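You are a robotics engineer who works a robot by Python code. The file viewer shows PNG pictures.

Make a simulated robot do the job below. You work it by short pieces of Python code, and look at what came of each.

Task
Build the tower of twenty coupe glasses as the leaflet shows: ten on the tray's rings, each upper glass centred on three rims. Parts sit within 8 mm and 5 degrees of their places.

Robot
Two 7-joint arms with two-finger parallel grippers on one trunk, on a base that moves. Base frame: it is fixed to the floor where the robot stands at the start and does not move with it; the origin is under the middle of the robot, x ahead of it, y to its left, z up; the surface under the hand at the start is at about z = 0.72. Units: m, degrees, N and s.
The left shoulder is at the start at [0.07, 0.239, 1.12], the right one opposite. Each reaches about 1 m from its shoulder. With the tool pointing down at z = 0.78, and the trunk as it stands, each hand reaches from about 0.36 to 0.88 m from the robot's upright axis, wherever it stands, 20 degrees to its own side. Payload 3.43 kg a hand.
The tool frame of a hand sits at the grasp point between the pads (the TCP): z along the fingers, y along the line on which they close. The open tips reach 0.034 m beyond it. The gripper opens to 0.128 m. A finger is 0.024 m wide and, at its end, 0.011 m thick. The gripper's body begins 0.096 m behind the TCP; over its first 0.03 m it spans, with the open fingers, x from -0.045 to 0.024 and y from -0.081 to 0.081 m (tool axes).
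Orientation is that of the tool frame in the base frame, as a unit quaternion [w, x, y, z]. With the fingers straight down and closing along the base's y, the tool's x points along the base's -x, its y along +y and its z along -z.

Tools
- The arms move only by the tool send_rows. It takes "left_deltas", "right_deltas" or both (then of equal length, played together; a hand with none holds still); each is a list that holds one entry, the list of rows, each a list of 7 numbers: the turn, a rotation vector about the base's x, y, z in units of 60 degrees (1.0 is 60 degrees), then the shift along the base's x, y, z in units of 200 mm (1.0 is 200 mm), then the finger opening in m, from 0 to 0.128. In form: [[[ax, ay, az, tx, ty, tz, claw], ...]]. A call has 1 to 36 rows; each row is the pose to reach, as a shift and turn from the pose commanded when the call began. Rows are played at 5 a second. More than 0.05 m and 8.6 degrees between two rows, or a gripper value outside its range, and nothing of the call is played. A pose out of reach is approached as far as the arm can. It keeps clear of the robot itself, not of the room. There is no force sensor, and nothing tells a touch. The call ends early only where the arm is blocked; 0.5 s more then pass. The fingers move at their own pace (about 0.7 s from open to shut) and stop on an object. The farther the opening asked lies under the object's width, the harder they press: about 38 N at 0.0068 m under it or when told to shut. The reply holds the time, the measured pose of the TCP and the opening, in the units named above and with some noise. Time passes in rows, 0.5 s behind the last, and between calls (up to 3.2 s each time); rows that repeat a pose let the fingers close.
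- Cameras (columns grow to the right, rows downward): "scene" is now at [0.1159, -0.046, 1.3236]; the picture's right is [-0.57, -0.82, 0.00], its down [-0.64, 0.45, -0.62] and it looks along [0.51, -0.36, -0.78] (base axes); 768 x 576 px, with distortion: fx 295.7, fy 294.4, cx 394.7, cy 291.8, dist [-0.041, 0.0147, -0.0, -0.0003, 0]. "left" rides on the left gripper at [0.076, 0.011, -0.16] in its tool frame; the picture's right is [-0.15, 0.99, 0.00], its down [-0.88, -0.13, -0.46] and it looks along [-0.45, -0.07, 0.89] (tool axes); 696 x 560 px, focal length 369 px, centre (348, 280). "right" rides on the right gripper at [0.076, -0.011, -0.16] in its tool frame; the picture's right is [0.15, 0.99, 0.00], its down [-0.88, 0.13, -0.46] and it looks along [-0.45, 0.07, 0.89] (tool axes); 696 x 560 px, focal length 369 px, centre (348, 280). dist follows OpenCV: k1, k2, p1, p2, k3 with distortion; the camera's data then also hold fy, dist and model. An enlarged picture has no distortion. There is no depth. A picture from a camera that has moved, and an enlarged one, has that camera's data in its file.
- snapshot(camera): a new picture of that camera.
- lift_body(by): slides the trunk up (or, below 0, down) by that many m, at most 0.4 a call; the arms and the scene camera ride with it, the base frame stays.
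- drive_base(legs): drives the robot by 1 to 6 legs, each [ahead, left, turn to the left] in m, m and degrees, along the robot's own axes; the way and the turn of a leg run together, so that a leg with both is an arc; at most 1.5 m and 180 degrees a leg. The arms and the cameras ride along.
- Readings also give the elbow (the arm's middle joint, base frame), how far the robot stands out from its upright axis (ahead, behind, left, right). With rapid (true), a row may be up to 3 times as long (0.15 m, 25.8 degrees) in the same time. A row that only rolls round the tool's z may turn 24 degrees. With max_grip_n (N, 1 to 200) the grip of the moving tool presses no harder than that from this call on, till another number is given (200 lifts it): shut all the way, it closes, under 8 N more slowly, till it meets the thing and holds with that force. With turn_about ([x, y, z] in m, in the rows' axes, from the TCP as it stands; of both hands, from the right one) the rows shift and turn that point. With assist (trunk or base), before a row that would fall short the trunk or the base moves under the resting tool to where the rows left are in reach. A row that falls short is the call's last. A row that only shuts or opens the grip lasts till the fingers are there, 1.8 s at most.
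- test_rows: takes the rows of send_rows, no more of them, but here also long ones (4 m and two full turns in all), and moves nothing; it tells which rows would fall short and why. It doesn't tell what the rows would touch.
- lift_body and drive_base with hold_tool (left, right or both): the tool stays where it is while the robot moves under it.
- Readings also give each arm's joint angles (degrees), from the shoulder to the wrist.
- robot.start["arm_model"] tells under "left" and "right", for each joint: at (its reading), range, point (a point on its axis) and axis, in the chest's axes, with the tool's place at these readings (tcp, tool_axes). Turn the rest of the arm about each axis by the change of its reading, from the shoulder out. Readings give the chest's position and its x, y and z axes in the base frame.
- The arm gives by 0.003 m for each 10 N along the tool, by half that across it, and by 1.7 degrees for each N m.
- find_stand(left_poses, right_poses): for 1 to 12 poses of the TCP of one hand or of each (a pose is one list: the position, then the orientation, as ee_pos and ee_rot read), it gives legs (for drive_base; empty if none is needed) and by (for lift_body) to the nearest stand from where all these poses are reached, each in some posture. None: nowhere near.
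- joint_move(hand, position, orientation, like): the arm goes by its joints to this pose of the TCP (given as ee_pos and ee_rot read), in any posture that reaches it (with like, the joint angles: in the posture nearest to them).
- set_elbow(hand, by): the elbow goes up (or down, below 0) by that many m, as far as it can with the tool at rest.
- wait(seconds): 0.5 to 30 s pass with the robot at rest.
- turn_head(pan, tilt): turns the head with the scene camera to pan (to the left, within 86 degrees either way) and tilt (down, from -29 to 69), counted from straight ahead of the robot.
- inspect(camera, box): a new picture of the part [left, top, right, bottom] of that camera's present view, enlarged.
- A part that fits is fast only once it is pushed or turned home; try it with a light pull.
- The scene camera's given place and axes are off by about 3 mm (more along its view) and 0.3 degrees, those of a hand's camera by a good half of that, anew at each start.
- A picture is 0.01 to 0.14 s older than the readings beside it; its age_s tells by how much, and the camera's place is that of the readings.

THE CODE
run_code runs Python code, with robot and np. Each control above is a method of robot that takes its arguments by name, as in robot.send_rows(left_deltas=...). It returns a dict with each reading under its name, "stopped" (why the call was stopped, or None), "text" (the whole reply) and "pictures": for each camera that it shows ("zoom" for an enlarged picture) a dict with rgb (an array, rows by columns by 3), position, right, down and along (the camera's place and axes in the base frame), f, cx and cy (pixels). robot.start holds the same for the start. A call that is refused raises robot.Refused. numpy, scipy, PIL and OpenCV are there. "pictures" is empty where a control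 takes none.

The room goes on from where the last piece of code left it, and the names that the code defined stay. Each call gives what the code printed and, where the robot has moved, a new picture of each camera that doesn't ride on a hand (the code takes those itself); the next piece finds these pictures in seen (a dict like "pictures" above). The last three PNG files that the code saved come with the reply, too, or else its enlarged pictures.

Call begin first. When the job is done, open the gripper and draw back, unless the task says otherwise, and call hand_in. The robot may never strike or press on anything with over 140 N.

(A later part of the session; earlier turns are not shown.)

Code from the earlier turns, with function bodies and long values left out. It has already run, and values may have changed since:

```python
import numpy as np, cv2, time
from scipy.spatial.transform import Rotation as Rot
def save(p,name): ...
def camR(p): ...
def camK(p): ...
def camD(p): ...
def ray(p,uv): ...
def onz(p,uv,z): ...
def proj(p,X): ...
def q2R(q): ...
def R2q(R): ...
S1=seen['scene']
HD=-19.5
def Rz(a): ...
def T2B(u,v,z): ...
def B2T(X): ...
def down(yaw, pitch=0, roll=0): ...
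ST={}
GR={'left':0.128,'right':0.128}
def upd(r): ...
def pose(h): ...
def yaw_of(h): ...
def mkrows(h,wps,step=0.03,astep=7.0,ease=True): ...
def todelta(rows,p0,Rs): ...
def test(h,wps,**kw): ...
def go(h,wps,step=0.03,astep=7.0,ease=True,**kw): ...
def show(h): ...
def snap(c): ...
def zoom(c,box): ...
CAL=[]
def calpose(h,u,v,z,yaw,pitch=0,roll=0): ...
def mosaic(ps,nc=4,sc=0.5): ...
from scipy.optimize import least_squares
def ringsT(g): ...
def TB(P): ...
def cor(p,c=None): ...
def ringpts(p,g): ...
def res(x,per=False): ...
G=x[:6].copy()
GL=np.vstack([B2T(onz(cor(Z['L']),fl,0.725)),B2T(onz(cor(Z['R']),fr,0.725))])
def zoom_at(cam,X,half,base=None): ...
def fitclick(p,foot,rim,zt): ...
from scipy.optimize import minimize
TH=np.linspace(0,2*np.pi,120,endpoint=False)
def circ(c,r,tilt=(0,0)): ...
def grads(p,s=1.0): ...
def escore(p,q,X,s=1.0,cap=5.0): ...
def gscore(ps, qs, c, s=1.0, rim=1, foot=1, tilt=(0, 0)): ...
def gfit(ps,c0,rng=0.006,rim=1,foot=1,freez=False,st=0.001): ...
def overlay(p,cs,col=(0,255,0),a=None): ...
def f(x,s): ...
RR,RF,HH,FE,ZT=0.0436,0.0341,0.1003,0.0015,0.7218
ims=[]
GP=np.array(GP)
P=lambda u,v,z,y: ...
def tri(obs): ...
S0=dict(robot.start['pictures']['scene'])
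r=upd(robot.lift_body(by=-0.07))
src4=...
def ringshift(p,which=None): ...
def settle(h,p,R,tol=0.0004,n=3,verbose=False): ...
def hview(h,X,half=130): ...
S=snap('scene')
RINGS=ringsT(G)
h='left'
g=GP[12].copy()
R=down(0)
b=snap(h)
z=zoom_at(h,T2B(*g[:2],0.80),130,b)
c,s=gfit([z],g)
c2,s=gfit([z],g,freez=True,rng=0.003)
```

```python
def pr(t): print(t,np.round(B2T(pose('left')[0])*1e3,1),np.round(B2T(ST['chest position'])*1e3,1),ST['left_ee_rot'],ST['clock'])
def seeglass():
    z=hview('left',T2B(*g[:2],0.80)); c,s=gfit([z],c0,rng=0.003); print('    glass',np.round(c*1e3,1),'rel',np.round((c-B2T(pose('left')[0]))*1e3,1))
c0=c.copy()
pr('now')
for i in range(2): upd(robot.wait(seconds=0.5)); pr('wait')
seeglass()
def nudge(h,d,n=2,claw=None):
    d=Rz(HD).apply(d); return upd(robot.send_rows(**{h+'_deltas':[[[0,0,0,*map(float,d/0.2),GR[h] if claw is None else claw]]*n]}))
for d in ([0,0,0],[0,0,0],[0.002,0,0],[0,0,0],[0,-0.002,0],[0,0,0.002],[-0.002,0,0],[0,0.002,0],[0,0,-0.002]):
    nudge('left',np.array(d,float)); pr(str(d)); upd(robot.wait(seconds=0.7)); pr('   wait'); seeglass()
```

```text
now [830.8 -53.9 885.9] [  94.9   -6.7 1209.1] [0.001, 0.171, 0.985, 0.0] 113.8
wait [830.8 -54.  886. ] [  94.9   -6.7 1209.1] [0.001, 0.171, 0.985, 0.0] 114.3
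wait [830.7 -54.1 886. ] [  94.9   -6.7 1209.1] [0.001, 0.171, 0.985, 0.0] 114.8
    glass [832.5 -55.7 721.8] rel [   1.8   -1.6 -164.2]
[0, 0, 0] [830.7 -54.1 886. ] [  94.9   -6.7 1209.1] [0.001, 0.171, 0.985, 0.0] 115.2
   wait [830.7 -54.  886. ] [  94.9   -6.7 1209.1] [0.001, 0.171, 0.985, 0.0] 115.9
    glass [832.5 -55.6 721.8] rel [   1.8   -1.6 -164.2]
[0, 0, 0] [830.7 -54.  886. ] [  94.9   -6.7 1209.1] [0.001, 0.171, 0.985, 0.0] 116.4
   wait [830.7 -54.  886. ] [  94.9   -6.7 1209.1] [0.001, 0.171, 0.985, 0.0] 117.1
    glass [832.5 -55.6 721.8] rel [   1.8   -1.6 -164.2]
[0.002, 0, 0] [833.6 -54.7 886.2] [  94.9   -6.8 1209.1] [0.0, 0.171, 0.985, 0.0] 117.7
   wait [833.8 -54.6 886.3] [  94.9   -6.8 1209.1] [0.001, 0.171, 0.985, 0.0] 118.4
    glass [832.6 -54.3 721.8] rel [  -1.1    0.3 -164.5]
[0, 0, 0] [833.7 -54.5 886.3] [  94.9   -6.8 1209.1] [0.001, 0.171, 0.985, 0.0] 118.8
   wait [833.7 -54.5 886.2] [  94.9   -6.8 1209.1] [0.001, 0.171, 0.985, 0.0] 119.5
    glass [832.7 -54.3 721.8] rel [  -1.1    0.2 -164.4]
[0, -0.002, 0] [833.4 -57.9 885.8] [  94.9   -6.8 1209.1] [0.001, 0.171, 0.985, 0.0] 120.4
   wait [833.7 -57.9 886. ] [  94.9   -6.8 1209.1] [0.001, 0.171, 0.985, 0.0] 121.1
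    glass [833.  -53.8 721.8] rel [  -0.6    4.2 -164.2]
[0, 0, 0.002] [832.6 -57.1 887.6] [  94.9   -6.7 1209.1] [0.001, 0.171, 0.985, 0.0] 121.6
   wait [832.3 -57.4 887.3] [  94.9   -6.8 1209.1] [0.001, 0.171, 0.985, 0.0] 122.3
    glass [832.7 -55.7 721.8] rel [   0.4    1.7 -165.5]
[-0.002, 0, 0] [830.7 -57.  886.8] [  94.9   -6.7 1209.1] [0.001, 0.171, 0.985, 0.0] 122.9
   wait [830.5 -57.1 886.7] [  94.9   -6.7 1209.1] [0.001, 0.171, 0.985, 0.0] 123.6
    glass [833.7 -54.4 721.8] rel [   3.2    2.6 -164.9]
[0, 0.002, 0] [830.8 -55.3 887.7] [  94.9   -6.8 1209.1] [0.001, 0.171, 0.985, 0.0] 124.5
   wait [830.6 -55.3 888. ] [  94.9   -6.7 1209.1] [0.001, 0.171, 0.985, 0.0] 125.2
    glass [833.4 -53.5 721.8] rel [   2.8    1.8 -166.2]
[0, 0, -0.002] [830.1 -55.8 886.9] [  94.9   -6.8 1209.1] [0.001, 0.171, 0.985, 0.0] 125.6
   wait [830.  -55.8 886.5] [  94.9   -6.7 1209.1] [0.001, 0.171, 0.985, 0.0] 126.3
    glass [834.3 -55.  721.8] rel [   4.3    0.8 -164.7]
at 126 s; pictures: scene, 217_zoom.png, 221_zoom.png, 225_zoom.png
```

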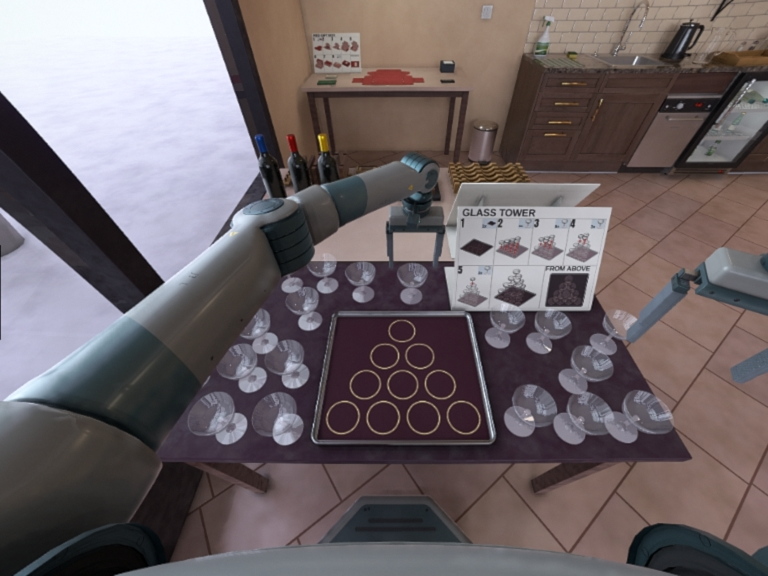

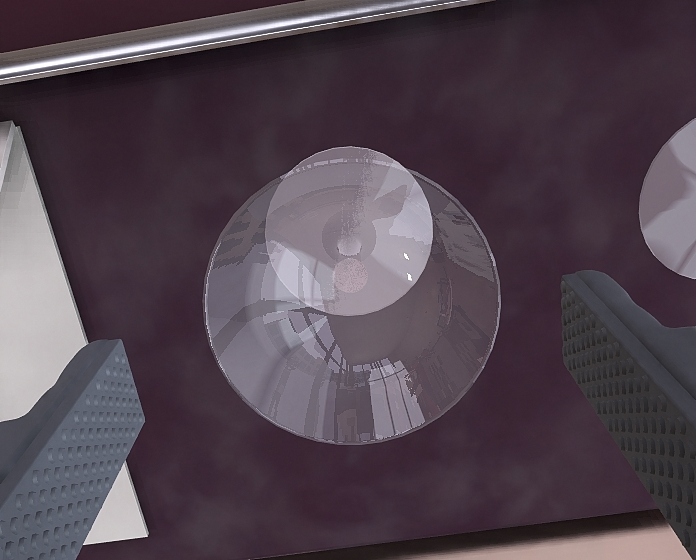

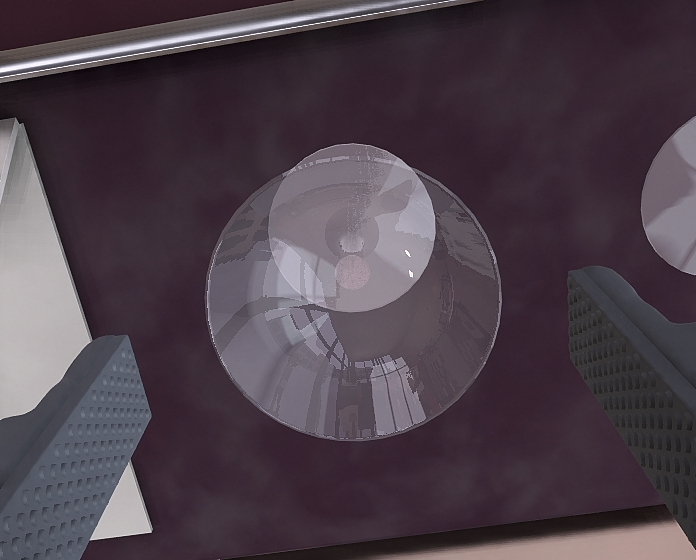

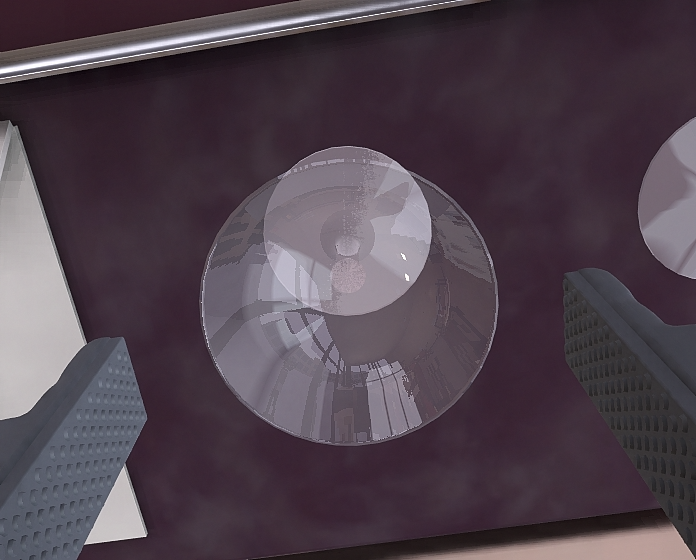

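```python
base=snap('left'); box=[200,100,500,341]
ref=zoom('left',box); cum=np.zeros(3)
def rel_cam(p,h):
    pe,Re=pose(h); return Re.inv().apply(np.array(p['position'])-pe), (Re.inv()*Rot.from_matrix(camR(p).T))
for d in ([0,0,0],[0.002,0,0],[0,-0.002,0],[0,0,0.002],[-0.002,0,0],[0,0.002,0],[0,0,-0.002],[0.0005,0,0],[0.0005,0,0],[0,0.0005,0],[0,0.0005,0],[-0.001,-0.001,0],[0,0,0.02],[0,0,-0.02]):
    d=np.array(d,float); cum+=d; nudge('left',d); upd(robot.wait(seconds=0.5))
    z=zoom('left',box); t,Rc=rel_cam(z,'left')
    z2=dict(z)
    for k in ('right','down','along'): z2[k]=ref[k]
    z2['position']=np.array(ref['position'])+Rz(HD).apply(cum)
    c,s=gfit([z2],c0,rng=0.003)
    print(np.round(cum*1e3,1),'glass(dead reckoned)',np.round(c[:2]*1e3,2),'read-cum',np.round((B2T(pose('left')[0])-cum)*1e3,1),'cam rel',np.round(t*1e3,1),np.round(Rc.as_rotvec(degrees=True),2))
save(z,'a.png')
```

```text
[0. 0. 0.] glass(dead reckoned) [834.24 -55.07] read-cum [830.1 -55.7 886.6] cam rel [  74.1   12.  -159.1] [-20.11 -23.41  96.41]
[2. 0. 0.] glass(dead reckoned) [835.95 -56.  ] read-cum [829.5 -54.2 885.9] cam rel [  77.3   11.3 -159.7] [-20.14 -23.22  96.29]
[ 2. -2.  0.] glass(dead reckoned) [834.53 -55.89] read-cum [831.2 -53.5 885.6] cam rel [  76.9   10.3 -160.5] [-20.12 -23.26  96.4 ]
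[ 2. -2.  2.] glass(dead reckoned) [834.99 -55.86] read-cum [830.1 -54.7 886.8] cam rel [  76.6   12.  -159.9] [-20.17 -23.27  96.38]
[ 0. -2.  2.] glass(dead reckoned) [834.96 -55.85] read-cum [829.8 -53.9 886.3] cam rel [  75.1   12.  -157.5] [-20.01 -23.3   96.31]
[0. 0. 2.] glass(dead reckoned) [834.55 -55.87] read-cum [830.5 -53.6 885.5] cam rel [  75.    10.3 -157.2] [-20.06 -23.34  96.32]
[0. 0. 0.] glass(dead reckoned) [833.92 -55.92] read-cum [830.6 -54.8 886.7] cam rel [  76.    12.  -156.6] [-20.12 -23.2   96.38]
[0.5 0.  0. ] glass(dead reckoned) [833.81 -54.82] read-cum [831.7 -54.5 885.8] cam rel [  74.8   11.5 -159.9] [-20.14 -23.3   96.36]
[1. 0. 0.] glass(dead reckoned) [833.93 -54.7 ] read-cum [831.6 -54.7 885.6] cam rel [  74.7   11.5 -159.9] [-20.14 -23.3   96.37]
[1.  0.5 0. ] glass(dead reckoned) [834.35 -55.71] read-cum [830.8 -53.4 885. ] cam rel [  74.5   10.8 -159.3] [-20.13 -23.19  96.34]
[1. 1. 0.] glass(dead reckoned) [833.69 -55.18] read-cum [830.8 -55.1 886.2] cam rel [  74.3   10.7 -158.9] [-20.04 -23.33  96.41]
[0. 0. 0.] glass(dead reckoned) [833.39 -55.14] read-cum [831.9 -56.  885.8] cam rel [  75.9   12.2 -160.2] [-20.22 -23.24  96.43]
[ 0.  0. 20.] glass(dead reckoned) [833.13 -53.76] read-cum [831.7 -56.9 886.7] cam rel [  76.    11.7 -159.5] [-20.1  -23.26  96.34]
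[0. 0. 0.] glass(dead reckoned) [834.3  -52.78] read-cum [830.3 -56.7 887.9] cam rel [  76.    10.9 -160.5] [-20.13 -23.33  96.44]
at 142 s; pictures: scene, a.png
```

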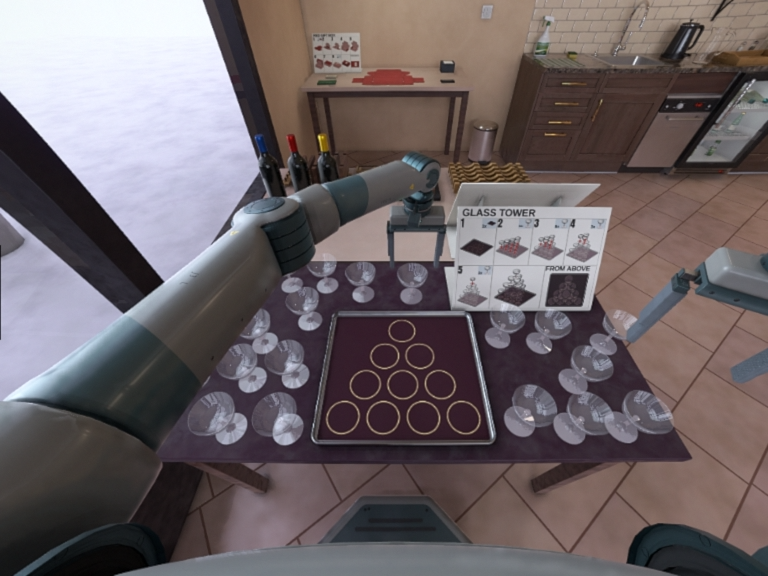

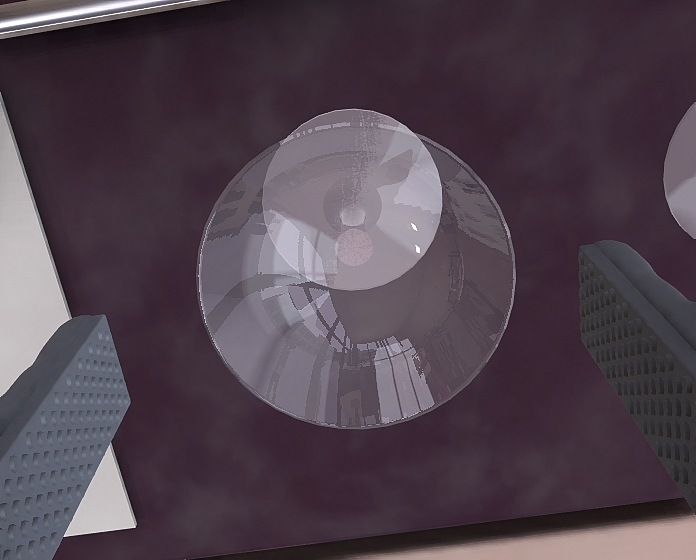

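```python
MNT={}
for h in ('left','right'):
    ts=[];Rs=[]
    for p in CAL:
        if p['cam']==h:
            pe,Re=p['ee']; ts.append(Re.inv().apply(np.array(p['position'])-pe)); Rs.append((Re.inv()*Rot.from_matrix(camR(p).T)).as_quat())
    print(h,np.mean(ts,0),np.std(ts,0))
    MNT[h]=(np.array([0.076,0.011 if h=='left' else -0.011,-0.16]),Rot.from_quat(Rs).mean())
src5='''
CMD={}
def sync(h): CMD[h]=pose(h)
def handpose(p):
    t,Rm=MNT[p['cam']]; R=Rot.from_matrix(camR(p).T)*Rm.inv()
    return np.array(p['position'])-R.apply(t),R
def mkrows(h,wps,step=0.03,astep=7.0,ease=True):
    pc,Rc=CMD[h]; gc=GR[h]; rows=[]
    for w in wps:
        p,R,g=w[:3]; st=w[3] if len(w)>3 else step
        p=pc if p is None else np.array(p,float); R=Rc if R is None else R; g=gc if g is None else g
        rv=(R*Rc.inv()).as_rotvec(); d=np.linalg.norm(p-pc); a=np.degrees(np.linalg.norm(rv))
        m=max(d/st,a/astep)
        if ease and m>1:
            wv=np.array([0.33,0.67,0.67,0.33])
            while wv.max()/wv.sum()*m>1.0001: wv=np.insert(wv,len(wv)//2,1.0)
            ss=np.cumsum(wv)/wv.sum()
        else:
            n=max(1,int(np.ceil(m))); ss=np.arange(1,n+1)/n
        for s in ss: rows.append((pc+(p-pc)*s,Rot.from_rotvec(rv*s)*Rc,g))
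        pc,Rc,gc=p,R,g
    return rows
def test(h,wps,**kw):
    rows=mkrows(h,wps,**kw); p0,Rs=CMD[h]
    if len(rows)>36:
        idx=np.unique(np.round(np.linspace(0,len(rows)-1,36)).astype(int)); rows=[rows[i] for i in idx]
    return robot.test_rows(**{h+'_deltas':[todelta(rows,p0,Rs)]})['text']
def go(h,wps,step=0.03,astep=7.0,ease=True,blend=0.3,**kw):
    rows=mkrows(h,wps,step,astep,ease); r=None
    for i in range(0,len(rows),36):
        ch=rows[i:i+36]
        r=upd(robot.send_rows(**{h+'_deltas':[todelta(ch,*CMD[h])]},**kw)); GR[h]=ch[-1][2]
        CMD[h]=(ch[-1][0],ch[-1][1]); pm,Rm=pose(h)
        e=np.linalg.norm(pm-CMD[h][0]); ea=np.degrees((Rm*CMD[h][1].inv()).magnitude())
        if r['stopped'] or e>0.006 or ea>2.5:
            sync(h); raise RuntimeError(f'move short: {r["stopped"]} e={e:.4f} ea={ea:.1f} '+r['text'])
    p,R=CMD[h]
    CMD[h]=(p+blend*(pm-p),Rot.from_rotvec((Rm*R.inv()).as_rotvec()*blend)*R)
    return r
def rel(h,dT,step=0.02,g=None,R=None,hold=1,**kw):
    p=CMD[h][0]+Rz(HD).apply(dT)
    return go(h,[(p,R,g)]+[(p,R,g)]*hold,step=step,**kw)
def mm(x): return np.round(np.asarray(x)*1e3,1)
BOX=[190,70,510,328]
def look(h): return zoom(h,BOX)
'''
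open('h5.py','w').write(src5); exec(src5)
sync('left'); sync('right')
h='left'; R=down(0)
for i in range(2):
    z=look(h); c,s=gfit([z],GP[12]); hp=B2T(handpose(z)[0]); d=c-hp; print(mm(d),s)
    if np.linalg.norm(d[:2])<0.001: break
    rel(h,[d[0],d[1],0],R=R)
ZG=ZT+HH+0.014
rel(h,[0,0,ZG-B2T(CMD[h][0])[2]],step=0.015,R=R); show(h)
z=look(h); c,s=gfit([z],GP[12]); hp=B2T(handpose(z)[0]); d=c-hp; print(mm(d),s)
save(overlay(z,[c]),'a.png')
S=snap('scene'); save(zoom_at('scene',T2B(*GP[12,:2],0.81),45,S),'b.png')
```

```text
left [ 0.0753  0.011  -0.1592] [0.0008 0.0012 0.0008]
right [ 0.0756 -0.0106 -0.1595] [0.001  0.0008 0.0009]
[   2.4    2.5 -166.8] 0.7752095509871444
[  -0.2   -0.3 -166. ] 0.7457898274600466
left T [ 0.8339 -0.0526  0.8345] yaw 0.4 tilt 0.11 w 0.1098 q [77.3, -5.0, -85.8, 40.6, -102.5, 83.7, -133.9] elb [0.5743 0.1658 1.117 ]
[  -1.2   -1.9 -112.6] 0.7053375666600743
at 144 s; pictures: scene, a.png, b.png
```

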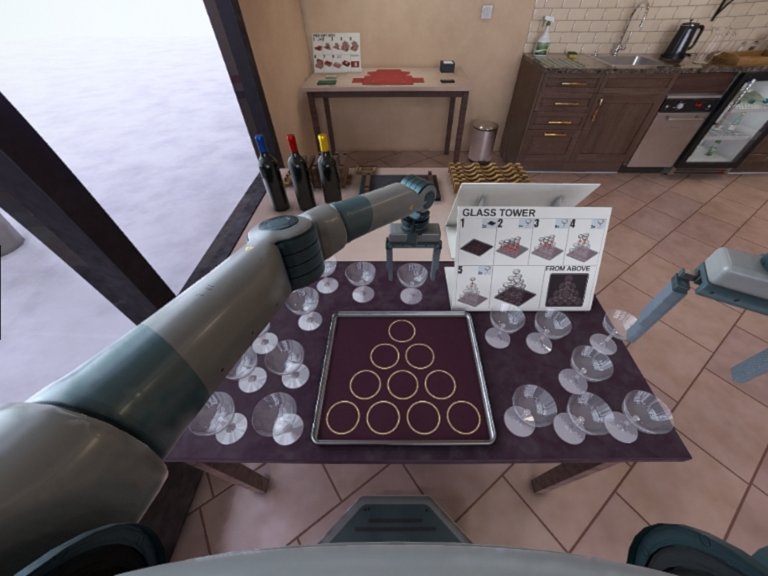

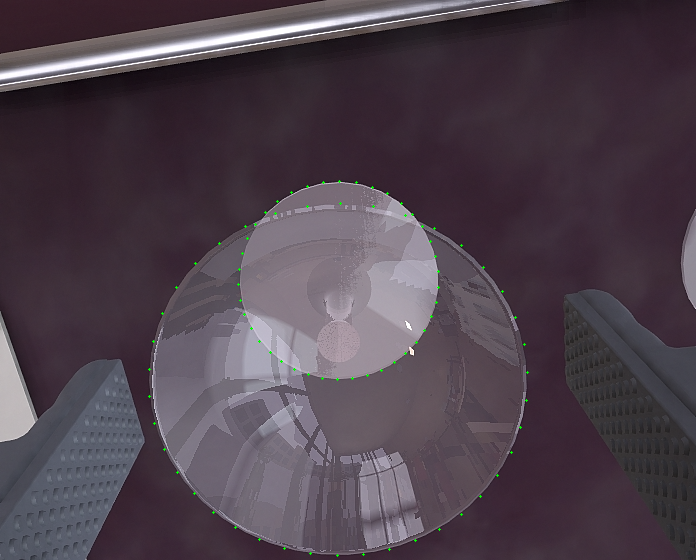

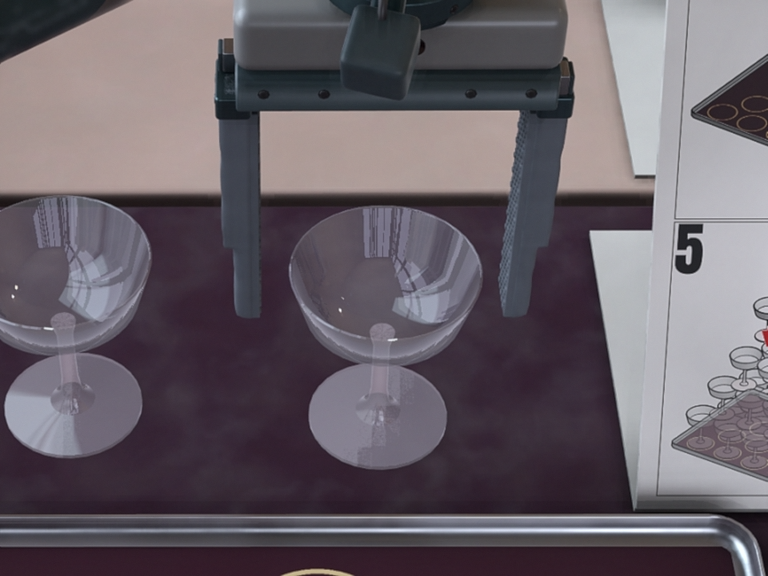

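```python
BOX=[190,90,510,348]
src6='''
def tcirc(p_hand,R_hand,c,r,ax):
    ax=ax/np.linalg.norm(ax); e1=np.cross([0,1,0],ax); e1/=np.linalg.norm(e1); e2=np.cross(ax,e1)
    return p_hand+R_hand.apply(c+r*(np.outer(np.cos(TH),e1)+np.outer(np.sin(TH),e2)))
def inhand(p,rim0=None,foot0=None,rng=0.005):
    """rim centre and foot-edge centre in the tool frame"""
    q=cor(p); ph,Rh=handpose(p); L=HH-FE
    rim0=np.array([0,0,0.014]) if rim0 is None else np.array(rim0)
    ds=np.arange(-rng,rng+1e-9,0.001); ax=np.array([0,0,1.])
    sc=lambda c,r,s,a=ax:escore(p,q,tcirc(ph,Rh,c,r,a),s)
    rim=max((rim0+[a,b,0] for a in ds for b in ds),key=lambda c:sc(c,RR,2.0))
    f0=rim+[0,0,L] if foot0 is None else np.array(foot0)
    ds2=np.arange(-0.010,0.0101,0.001)
    ft=max((f0+[a,b,0] for a in ds2 for b in ds),key=lambda c:sc(c,RF,2.0))
    def un(x):
        x=x*1e-3; r=rim+[x[0],x[1],0]; f=ft+[x[2],x[3],0]; return r,f
    def f(x):
        r,fo=un(x); a=fo-r; return -(sc(r,RR,1.2,a)+sc(fo,RF,1.2,a))/2
    o=minimize(f,np.zeros(4),method='Nelder-Mead',options=dict(initial_simplex=np.vstack([np.zeros(4),np.eye(4)*0.6]),xatol=0.03,fatol=1e-4))
    r,fo=un(o.x); return r,fo,-o.fun
def ov_hand(p,r,fo,a=None):
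    q=cor(p); ph,Rh=handpose(p); a=np.array(p['rgb']).copy() if a is None else a
    for c,rad in((r,RR),(fo,RF)):
        for u,v in proj(q,tcirc(ph,Rh,c,rad,fo-r))[::3]: cv2.circle(a,(int(round(u)),int(round(v))),1,(0,255,255),-1)
    return a
'''
open('h6.py','w').write(src6); exec(src6)
RR=0.0433
for i in range(3):
    z=look(h); c,s=gfit([z],GP[12]); hp=B2T(handpose(z)[0]); d=c-hp; print(mm(d),s)
    if np.linalg.norm(d[:2])<0.0008: break
    rel(h,[d[0],d[1],0])
zg=(B2T(pose(h)[0])[2],B2T(handpose(z)[0])[2],B2T(CMD[h][0])[2]); print('z',mm(zg))
r0=inhand(z); print('before',mm(r0[0]),mm(r0[1]),r0[2])
go(h,[(None,None,0.0)],max_grip_n=8,blend=0); print(ST['left_gripper_width'],ST['clock'])
upd(robot.wait(seconds=0.5)); print(ST['left_gripper_width'])
z=look(h); r1=inhand(z); print('closed',mm(r1[0]),mm(r1[1]),r1[2])
rel(h,[0,0,0.015],step=0.005); show(h)
z=look(h); r2=inhand(z); print('lifted',mm(r2[0]),mm(r2[1]),r2[2])
save(ov_hand(z,*r2[:2]),'a.png')
S=snap('scene'); save(zoom_at('scene',T2B(*GP[12,:2],0.81),45,S),'b.png')
```

```text
[  -1.2   -1.8 -112.6] 0.7429860951124787
[  -0.8   -0.8 -112.1] 0.745486333143841
[   0.8    0.6 -111.8] 0.7408613554932586
z [834.2 833.6 834.8]
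before [-1.7 -0.1 14. ] [ -1.4   0.4 112.8] 0.6501923220026735
0.0853 147.2
0.0853
closed [-1.5 -0.7 14. ] [ -0.3  -1.  112.8] 0.6555387762502993
left T [ 0.8305 -0.0543  0.8483] yaw 0.3 tilt 0.36 w 0.0853 q [78.7, -4.3, -85.3, 43.2, -102.1, 85.6, -132.2] elb [0.5743 0.1705 1.1207]
lifted [-1.4 -0.6 14. ] [ -0.3  -1.1 112.8] 0.6657301756901208
at 149 s; pictures: scene, a.png, b.png
```

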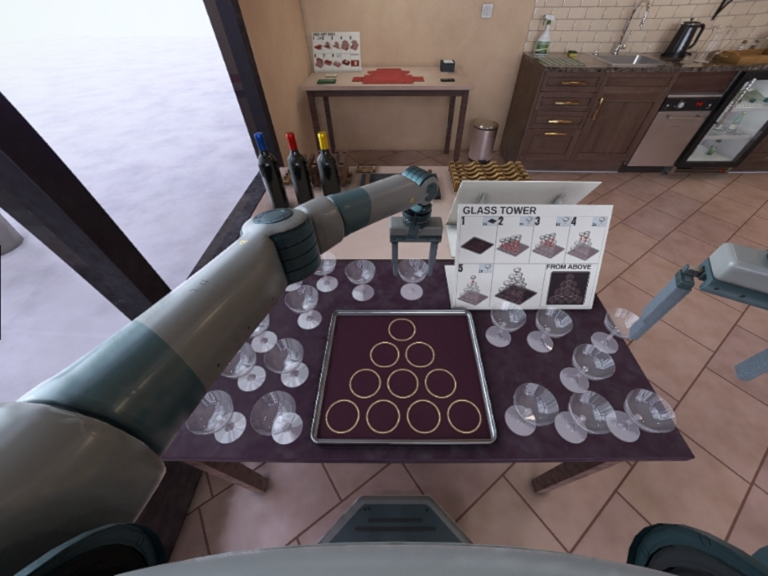

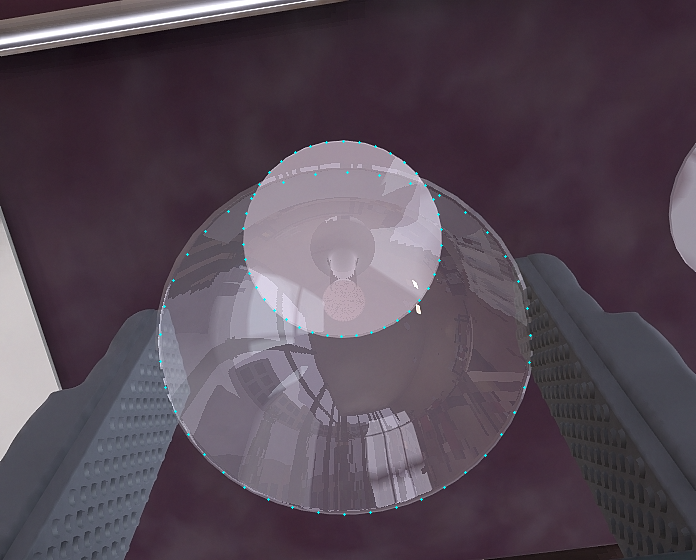

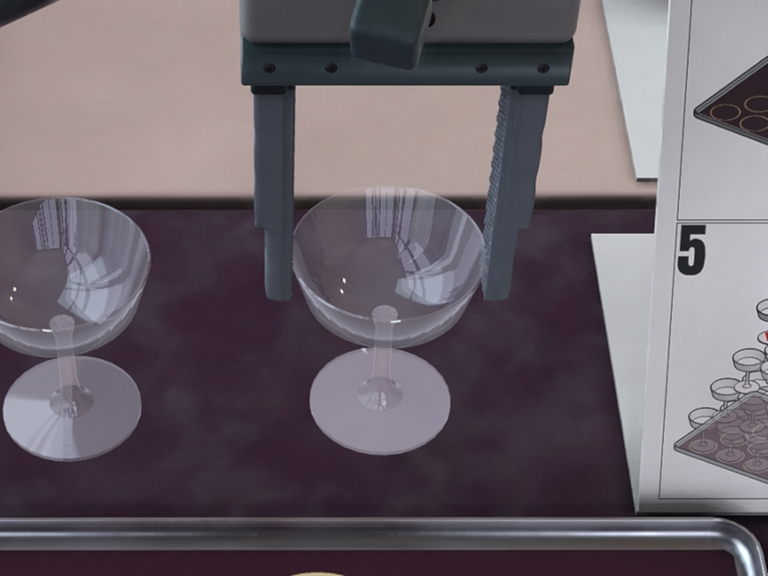

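```python
src7='''
WALL=0.0013
def inhand(p,z0=0.014,x0=0.0,rng=0.005):
    q=cor(p); ph,Rh=handpose(p); L=HH-FE
    rim0=np.array([x0,0,z0]); ds=np.arange(-rng,rng+1e-9,0.001); ax=np.array([0,0,1.])
    sc=lambda c,r,s,a=ax:escore(p,q,tcirc(ph,Rh,c,r,a),s)
    rs=lambda c,s,a=ax:(2*sc(c,RR,s,a)+sc(c,RR-WALL,s,a))/3
    rim=max((rim0+[a,b,0] for a in ds for b in ds[2:-2]),key=lambda c:rs(c,2.0))
    f0=rim+[0,0,L]; ds2=np.arange(-0.010,0.0101,0.001)
    ft=max((f0+[a,b,0] for a in ds2 for b in ds[1:-1]),key=lambda c:sc(c,RF,2.0))
    def un(x):
        x=x*1e-3; return rim+[x[0],x[1],0],ft+[x[2],x[3],0]
    def f(x):
        r,fo=un(x); a=fo-r; return -(rs(r,1.2,a)+sc(fo,RF,1.2,a))/2
    o=minimize(f,np.zeros(4),method='Nelder-Mead',options=dict(initial_simplex=np.vstack([np.zeros(4),np.eye(4)*0.6]),xatol=0.03,fatol=1e-4))
    r,fo=un(o.x); return r,fo,-o.fun
def goT(h,u,v,z,R=None,g=None,**kw): return go(h,[(T2B(u,v,z),R,g)],**kw)
def cT(h): return B2T(CMD[h][0])
def toz(h,z,**kw): return rel(h,[0,0,z-cT(h)[2]],**kw)
'''
open('h7.py','w').write(src7); exec(src7)
HOLD=dict(zg=np.mean(zg)); z0=HOLD['zg']-ZT-HH
for zz in (z0-0.002,z0-0.001,z0,z0+0.001,z0+0.002):
    r=inhand(z,zz); print(mm(r[0]),mm(r[1]),round(r[2],3))
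tgt=RINGS[9]; zpl=HOLD['zg']+0.005
toz(h,0.885,step=0.015)
goT(h,*tgt[:2],0.885,down(0),step=0.02)
toz(h,zpl+0.02,step=0.01)
b=snap(h); sh,n=ringshift(b); print('ring shift',mm(sh),n)
z=look(h); r=inhand(z,z0); ph,Rh=handpose(z); foot=B2T(ph+Rh.apply(r[1])); print('in hand',mm(r[0]),mm(r[1]),'foot-target',mm(foot[:2]-sh-tgt[:2]), ringshift(z))
save(b,'a.png'); save(ov_hand(z,*r[:2]),'b.png')
```

```text
[ 1.2 -0.2 10.1] [  0.8  -0.9 108.9] 0.611
[ 1.  -0.3 11.1] [  0.5  -0.9 109.9] 0.664
[ 0.1 -0.9 12.1] [  0.2  -0.9 110.9] 0.642
[-0.1 -1.  13.1] [ -0.2  -1.1 111.9] 0.625
[-1.4 -0.6 14.1] [ -0.5  -1.1 112.9] 0.603
ring shift [1.6 0.8] 3476
in hand [ 0.4 -0.9 12.1] [  6.2  -0.6 110.9] foot-target [-6.2  1.2] (array([0.0018, 0.001 ]), 6914)
at 154 s; pictures: scene, a.png, b.png
```

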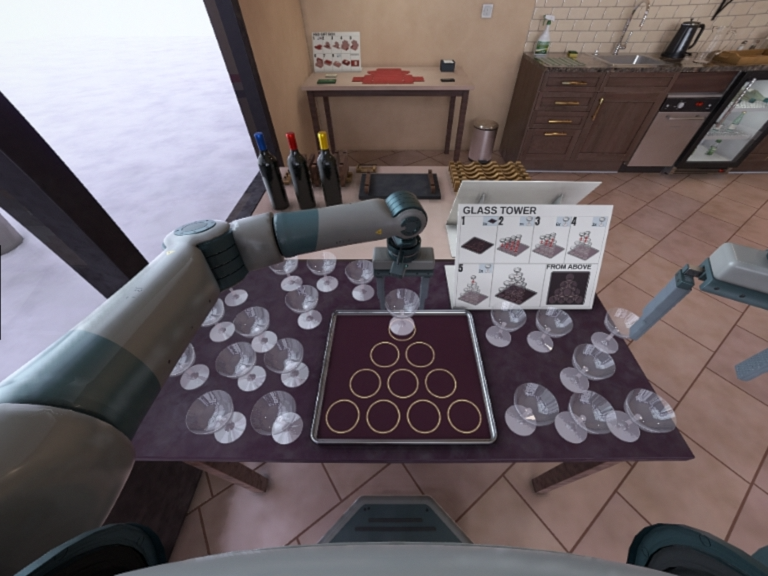

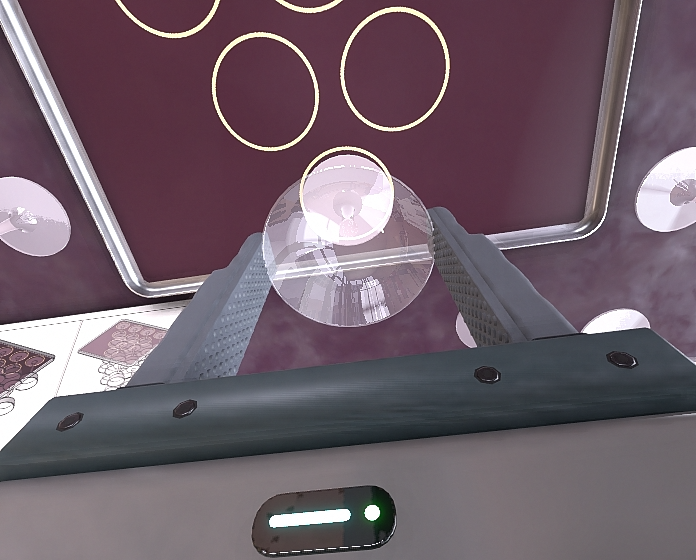

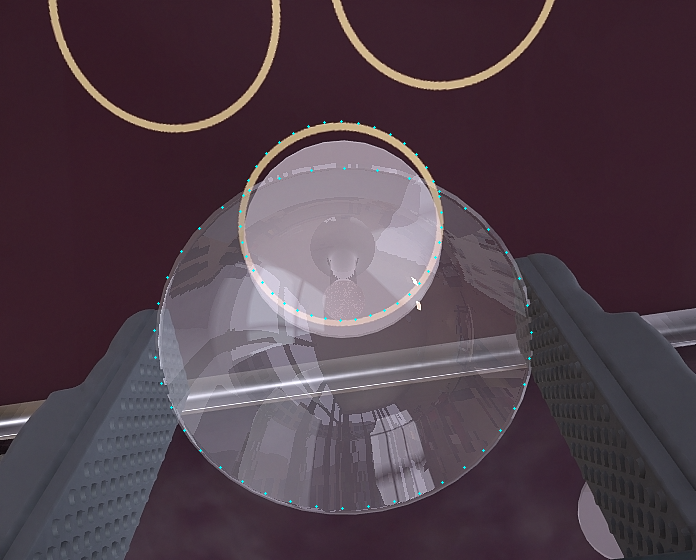

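```python
HOLD['rim']=np.array([0.0005,-0.0006,z0]); HOLD['foot']=np.array([0.0002,-0.0009,z0+HH-FE])
def footerr(h,tgt,b=None):
    b=snap(h) if b is None else b
    sh,n=ringshift(b); ph,Rh=handpose(b); foot=B2T(ph+Rh.apply(HOLD['foot']))
    return foot[:2]-sh-tgt[:2],sh,n
e,sh,n=footerr(h,tgt); print(mm(e),mm(sh),n)
rel(h,[-e[0],-e[1],zpl+0.004-cT(h)[2]],step=0.005)
e,sh,n=footerr(h,tgt); print(mm(e),mm(sh),n)
if np.linalg.norm(e)>0.0008: rel(h,[-e[0],-e[1],0])
def flow(a,b,box):
    x0,y0,x1,y1=box
    A=np.asarray(a['rgb']).astype(np.float32).mean(2); B=np.asarray(b['rgb']).astype(np.float32).mean(2)
    A=cv2.GaussianBlur(A,(0,0),1); B=cv2.GaussianBlur(B,(0,0),1); m=12
    r=cv2.matchTemplate(B[y0-m:y1+m,x0-m:x1+m],A[y0:y1,x0:x1],cv2.TM_CCOEFF_NORMED); _,mx,_,(i,j)=cv2.minMaxLoc(r)
    i=min(max(i,1),2*m-1); j=min(max(j,1),2*m-1)
    sp=lambda l,c,rr:0.5*(l-rr)/(l-2*c+rr)
    return np.round([i-m+sp(r[j,i-1],r[j,i],r[j,i+1]),j-m+sp(r[j-1,i],r[j,i],r[j+1,i]),mx],2)
SB=None; S=snap('scene'); cc=proj(cor(S),T2B(*tgt[:2],0.78))[0]; SB=[cc[0]-53,cc[1]-40,cc[0]+53,cc[1]+40]
seq=[]
for dz in (0.003,0.002,0.001,0.0,-0.001):
    toz(h,zpl+dz,blend=0); z=look(h); s=zoom('scene',SB); seq.append((z,s))
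    print(dz,mm(B2T(pose(h)[0])),mm(B2T(handpose(z)[0])),flow(seq[0][0],z,(250,480,440,530)),flow(seq[0][0],z,(310,225,380,325)))
save(z,'a.png'); save(s,'b.png')
```

```text
[-0.2  0.9] [1.7 0.8] 3972
[-0.7 -0.1] [0.6 1.2] 4624
0.003 [697.4 -22.5 842.6] [696.9 -21.5 841.9] [0. 0. 1.] [0. 0. 1.]
0.002 [696.7 -23.5 841.9] [697.6 -21.5 840.7] [-0.  0.  1.] [-0.01 -0.02  0.99]
0.001 [696.7 -23.5 841.7] [697.6 -21.6 840.5] [-0.01  0.02  1.  ] [-0.02 -0.01  0.99]
0.0 [696.  -23.1 840. ] [697.4 -23.8 839.7] [-0.03  0.04  1.  ] [ 0.35 -0.29  0.75]
-0.001 [695.9 -23.6 839.9] [697.4 -21.9 838.8] [-0.03  0.21  1.  ] [0.15 0.06 0.93]
at 158 s; pictures: scene, a.png, b.png
```

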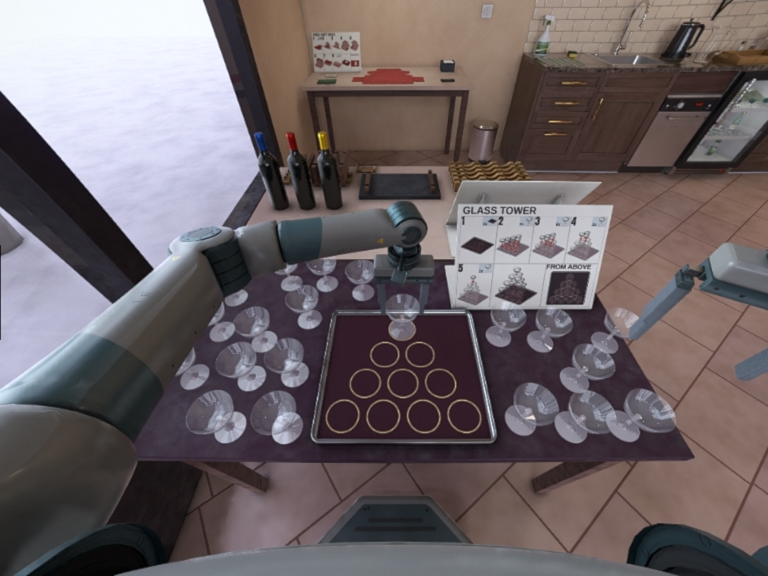

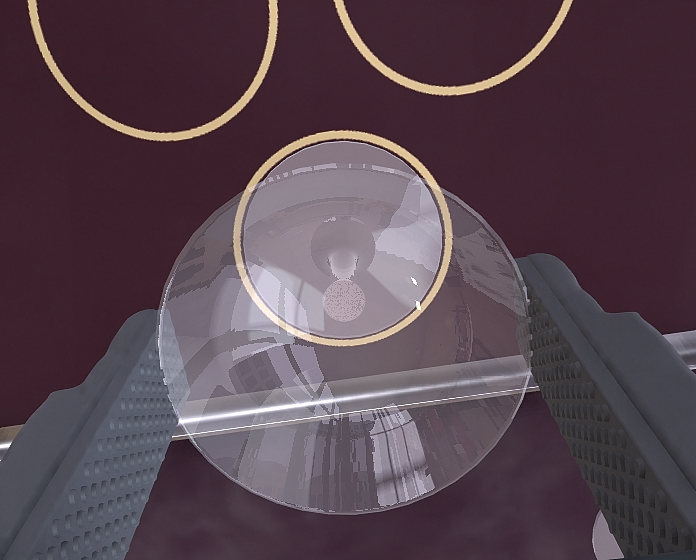

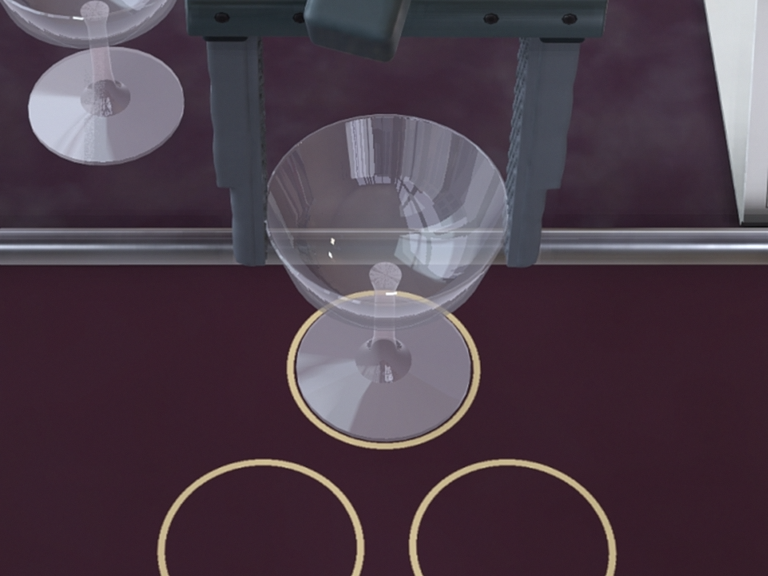

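```python
go(h,[(None,None,0.096),(None,None,0.096)],blend=0); print(ST['left_gripper_width'])
z2=look(h); s2=zoom('scene',SB); print('hand view shift',flow(z,z2,(250,480,440,530)),flow(z,z2,(310,225,380,325)),'scene: glass',flow(s,s2,(330,100,440,200)),'finger',flow(s,s2,(300,15,420,70)))
toz(h,0.90,step=0.015)
z3=look(h); s3=zoom('scene',SB)
c,sc_=gfit([s3],[*tgt[:2],ZT+0.005],rng=0.003,foot=0); print('scene rim',mm(c-tgt),sc_)
c2,sc_=gfit([z3],[*tgt[:2],ZT+0.005],rng=0.003,foot=0); print('hand rim',mm(c2-tgt),sc_,mm(ringshift(snap(h))[0]))
save(overlay(s3,[c]),'a.png'); save(overlay(z3,[c2]),'b.png')
```

```text
0.0964
hand view shift [-1.9   2.51  0.99] [0.71 1.4  0.96] scene: glass [1.11 0.06 1.  ] finger [-4.18  2.41  0.95]
scene rim [ 0.3  0.3 -0.4] 0.6381730727528355
hand rim [ 0.9  1.  -0.4] 0.7199562839518912 [1.1 0.9]
at 160 s; pictures: scene, a.png, b.png
```

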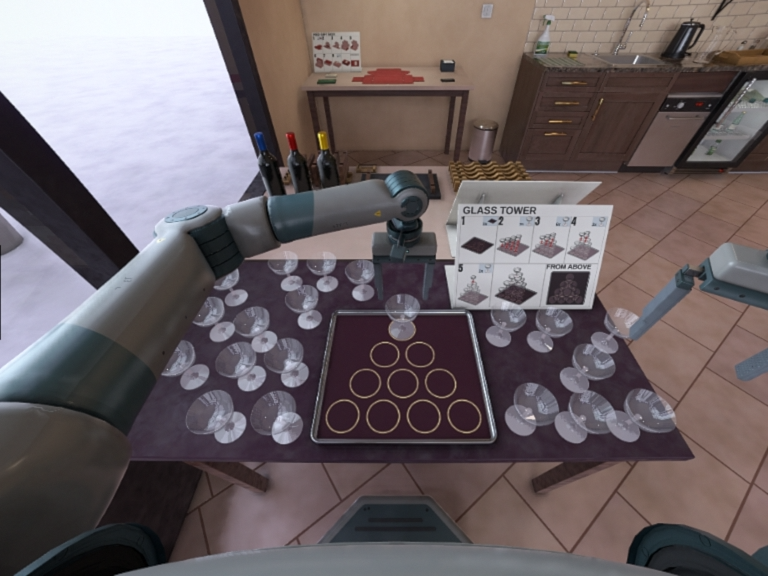

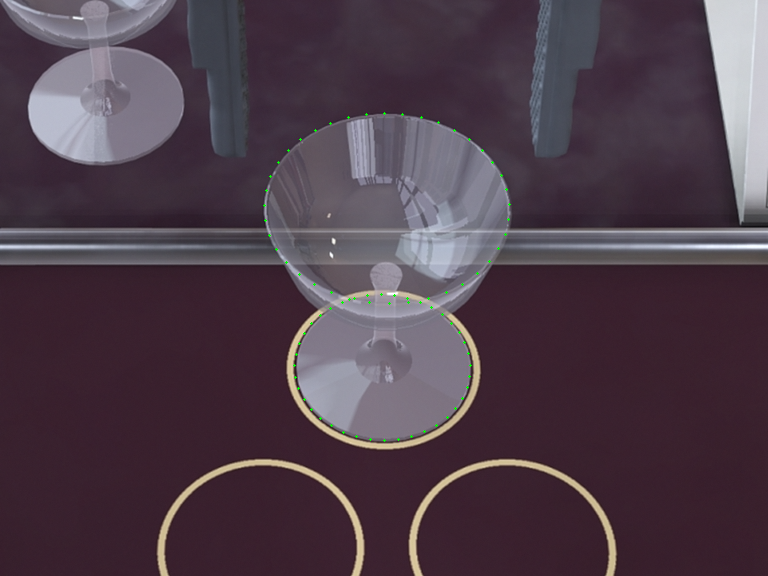

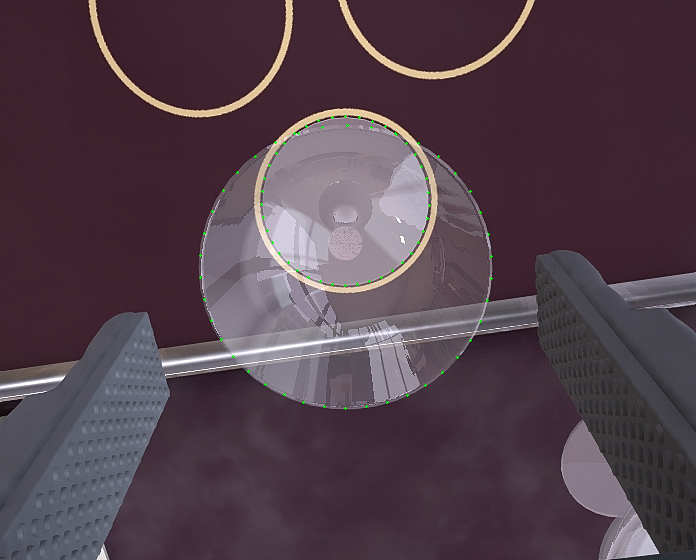

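```python
src8='''
def fingerclear(c,yaw,others,opening,off=0.0):
    """least gap between the two fingertips and the other rims; off: TCP shift along the heading"""
    d=np.array([np.cos(np.radians(yaw)),np.sin(np.radians(yaw))]); n=np.array([-d[1],d[0]]); m=1.0
    for o in others:
        r=np.asarray(o)[:2]-np.asarray(c)[:2]-off*d; b=r@d; a=abs(r@n)
        da=max(opening/2-a,a-opening/2-0.011,0); db=max(abs(b)-0.012,0)
        m=min(m,np.hypot(da,db)-RR)
    return m
def top_z(): return max([ZT+HH]+[c[2]+HH for c in PLACED.values()])
def chk(h,wps,**kw):
    t=test(h,wps,**kw)
    if 'every row is in reach' not in t: raise RuntimeError(t)
def travel(h,u,v,z,yaw,g=None,via=(),pitch=0,step=0.03):
    y0=yaw_of(h); wps=[]; c=cT(h)
    if c[2]<z-0.002: wps.append((T2B(c[0],c[1],z),None,g,0.02))
    z1=max(z,c[2])
    pts=[c[:2]]+[np.array(p,float) for p in via]+[np.array([u,v])]
    L=np.r_[0,np.cumsum([np.linalg.norm(b-a) for a,b in zip(pts,pts[1:])])]+1e-9
    if abs(yaw-y0)>170 and len(pts)==2:
        pts.insert(1,(pts[0]+pts[1])/2); L=np.array([0,.5,1])
    for p,l in zip(pts[1:],L[1:]): wps.append((T2B(p[0],p[1],z1),down(y0+(yaw-y0)*l/L[-1],pitch),g,step))
    if z1>z+0.002: wps.append((T2B(u,v,z),None,g,0.02))
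    chk(h,wps); go(h,wps)
def align_pick(h,g,yaw,off,tol,n):
    dv=np.array([np.cos(np.radians(yaw)),np.sin(np.radians(yaw))])
    for i in range(n+1):
        z=look(h); c,s=gfit([z],g,rng=0.005); hp=B2T(handpose(z)[0]); d=c[:2]+off*dv-hp[:2]+CY[h]*np.array([-dv[1],dv[0]])*-1
        if s<0.5 or np.linalg.norm(d)>0.008:
            save(overlay(z,[c]),'err.png'); raise RuntimeError(f'poor fit {s} {d}')
        if np.linalg.norm(d)<tol or i==n: break
        rel(h,[d[0],d[1],0])
    return z,c,d,s
CY={'left':-0.0007,'right':0.0}
def pick(h,i,yaw=None,pref=0,off=0.0,via=(),op=0.104,zs=None):
    g=GP[i]; others=[GP[j] for j in FREE if j!=i]+[c for c in PLACED.values() if c[2]<0.75]
    if yaw is None:
        ys=np.arange(-20,121,5) if h=='left' else np.arange(-120,21,5)
        yaw=float(max(ys,key=lambda y:min(fingerclear(g,y,others,op,off),0.016)-abs(y-pref)*2e-5))
    cl=fingerclear(g,yaw,others,op,off); print(f'pick {i} {h} yaw {yaw} clear {cl*1e3:.1f}'); assert cl>0.005
    dv=np.array([np.cos(np.radians(yaw)),np.sin(np.radians(yaw))]); uv=g[:2]+off*dv; zr=g[2]+HH
    travel(h,*uv,top_z()+0.075 if zs is None else zs,yaw,op,via)
    chk(h,[(T2B(*uv,zr+0.014),None,None)])
    goT(h,*uv,zr+0.055,down(yaw),step=0.025)
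    z,c,d,s=align_pick(h,g,yaw,off,0.002,2); print('  hover',mm(c-g)[:2],mm(d),round(s,2))
    rel(h,[d[0],d[1],zr+0.014-cT(h)[2]],step=0.015,R=down(yaw))
    z,c,d,s=align_pick(h,c,yaw,off,0.0009,3); zg=np.array([B2T(pose(h)[0])[2],B2T(handpose(z)[0])[2],cT(h)[2]]); print('  down',mm(d),round(s,2),mm(zg))
    go(h,[(None,None,0.0)],max_grip_n=8,blend=0); upd(robot.wait(seconds=0.5)); w=ST[h+'_gripper_width']
    if not 0.082<w<0.089: raise RuntimeError(f'width {w}')
    FREE.remove(i); HOLD.clear(); HOLD.update(h=h,i=i,zb=zg.mean()-g[2])
    rel(h,[0,0,0.015],step=0.006)
    z=look(h); r,f,s=inhand(z,HOLD['zb']-HH,off); HOLD.update(rim=r,foot=f,pic=z)
    tl=np.degrees((f-r)[:2]/(HH-FE)); print('  held w',w,'rim',mm(r),'foot',mm(f),'tilt',np.round(tl,1),round(s,2))
    IM.append(ov_hand(z,r,f))
    if np.abs(tl).max()>2.5 or s<0.5: raise RuntimeError('check the hold')
def heldcheck(h):
    z=look(h); q=cor(z); ph,Rh=handpose(z); a=HOLD['foot']-HOLD['rim']; out=[]
    for c,rad in((HOLD['rim'],RR),(HOLD['foot'],RF)):
        ds=np.arange(-0.002,0.0021,0.0005)
        b=max(((x,y) for x in ds for y in ds),key=lambda d:escore(z,q,tcirc(ph,Rh,c+[d[0],d[1],0],rad,a),1.2))
        out.append((mm(b).tolist(),round(escore(z,q,tcirc(ph,Rh,c,rad,a),1.2),2)))
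    return z,out
def shift_of(h,lvl):
    if lvl==0:
        b=snap(h); sh,n=ringshift(b); assert n>500,n
        return b,sh,n
    return rimshift(h,lvl)
def footerr(h,tgt,lvl):
    b,sh,n=shift_of(h,lvl); ph,Rh=handpose(b); foot=B2T(ph+Rh.apply(HOLD['foot']))
    assert np.linalg.norm(sh)<0.006,sh
    return foot[:2]-sh-tgt[:2],sh,n
def carry(key,tgt,yaw,lvl=0,via=(),zs=None):
    h=HOLD['h']; zb=HOLD['zb']; R=down(yaw); HOLD.update(key=key,tgt=np.array(tgt,float),yaw=yaw,lvl=lvl)
    o=Rz(-HD).apply(R.apply(HOLD['foot']))[:2]; uv=tgt[:2]-o
    dv=np.array([np.cos(np.radians(yaw)),np.sin(np.radians(yaw))])
    same=[c for c in PLACED.values() if abs(c[2]-tgt[2])<0.03]
    print(f'place {key} yaw {yaw} finger gap shut {fingerclear(tgt,yaw,same,0.0853,-o@dv)*1e3:.1f} open {fingerclear(tgt,yaw,same,0.095,-o@dv)*1e3:.1f} rim gaps',[mm(np.linalg.norm((c-tgt)[:2])-2*RR) for c in same if np.linalg.norm((c-tgt)[:2])<0.11])
    travel(h,*uv,top_z()+zb+0.03 if zs is None else zs,yaw,None,via,step=0.025)
    chk(h,[(T2B(*uv,tgt[2]+zb),None,None)])
    goT(h,*uv,tgt[2]+zb+0.03,R,step=0.015)
    z,o=heldcheck(h); print('  held',o)
    if o[0][1]<0.35: save(ov_hand(z,HOLD['rim'],HOLD['foot']),'err.png'); raise RuntimeError('moved in hand?')
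    for k in range(3):
        e,sh,n=footerr(h,tgt,lvl); print('  +30',mm(e),mm(sh),n)
        if np.linalg.norm(e)<0.0015: break
        rel(h,[-e[0],-e[1],0])
    rel(h,[-e[0],-e[1],tgt[2]+zb+0.004-cT(h)[2]],step=0.007,R=R)
    for k in range(4):
        e,sh,n=footerr(h,tgt,lvl); print('  +4',mm(e),mm(sh),n)
        if np.linalg.norm(e)<0.0009 or k==3: break
        rel(h,[-e[0],-e[1],0])
    HOLD['e']=e
def setdown(over=0.0008,op=0.095):
    h=HOLD['h']; tgt=HOLD['tgt']; zb=HOLD['zb']
    b=snap(h); znow=np.mean([B2T(pose(h)[0])[2],B2T(handpose(b)[0])[2],cT(h)[2]])
    rel(h,[0,0,tgt[2]+zb-over-znow],step=0.002,blend=0,ease=False)
    z,o=heldcheck(h); IM.append(np.asarray(z['rgb'])); print('  down',mm(B2T(pose(h)[0])[2]-zb-tgt[2]),mm(B2T(handpose(z)[0])[2]-zb-tgt[2]),o)
    go(h,[(None,None,op),(None,None,op)],blend=0)
    PLACED[HOLD['key']]=tgt.copy()
    rel(h,[0,0,0.045],step=0.012)
    z=look(h); b,sh,n=shift_of(h,HOLD['lvl']); c,s=gfit([z],tgt+[*sh,0],rng=0.003,foot=0)
    c[:2]-=sh; print('  stands',mm(c-tgt)[:2],round(s,2)); IM.append(overlay(z,[c+[*sh,0]]))
    if s>0.5: PLACED[HOLD['key']]=c
    HOLD.clear()
def flush(name='m.png',nc=3,sc=0.65):
    if IM: save(mosaic(IM,nc,sc),name); IM.clear()
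'''
open('h8.py','w').write(src8); exec(src8)
ZR=ZT+0.005
FREE=[i for i in range(20) if i!=12]; PLACED={'a9':np.array([*RINGS[9,:2],ZR])}; IM=[]
ring=lambda k:np.array([*RINGS[k,:2],ZR])
try:
    pick('left',11)
    carry('a7',ring(7),-15)
    IM.append(np.asarray(look('left')['rgb']))
finally: flush()
```

```text
pick 11 left yaw 0.0 clear 17.4
  hover [2.3 1.6] [0.7 1.9] 0.72
  down [-0.  -0.2] 0.72 [837.1 835.1 836.5]
  held w 0.0876 rim [-0.9 -0.4 14.1] foot [ -1.   -0.7 112.9] tilt [-0.  -0.2] 0.68
place a7 yaw -15 finger gap shut 36.3 open 37.5 rim gaps [np.float64(4.9)]
  held [([0.0, 0.0], np.float64(0.68)), ([0.0, 0.0], np.float64(0.76))]
  +30 [ 0.9 -0.4] [1.7 1.2] 6699
  +4 [-0.1  1. ] [0.5 0.3] 7831
  +4 [-0.3 -0.1] [-0.9 -1.2] 7714
at 179 s; pictures: scene, m.png
```

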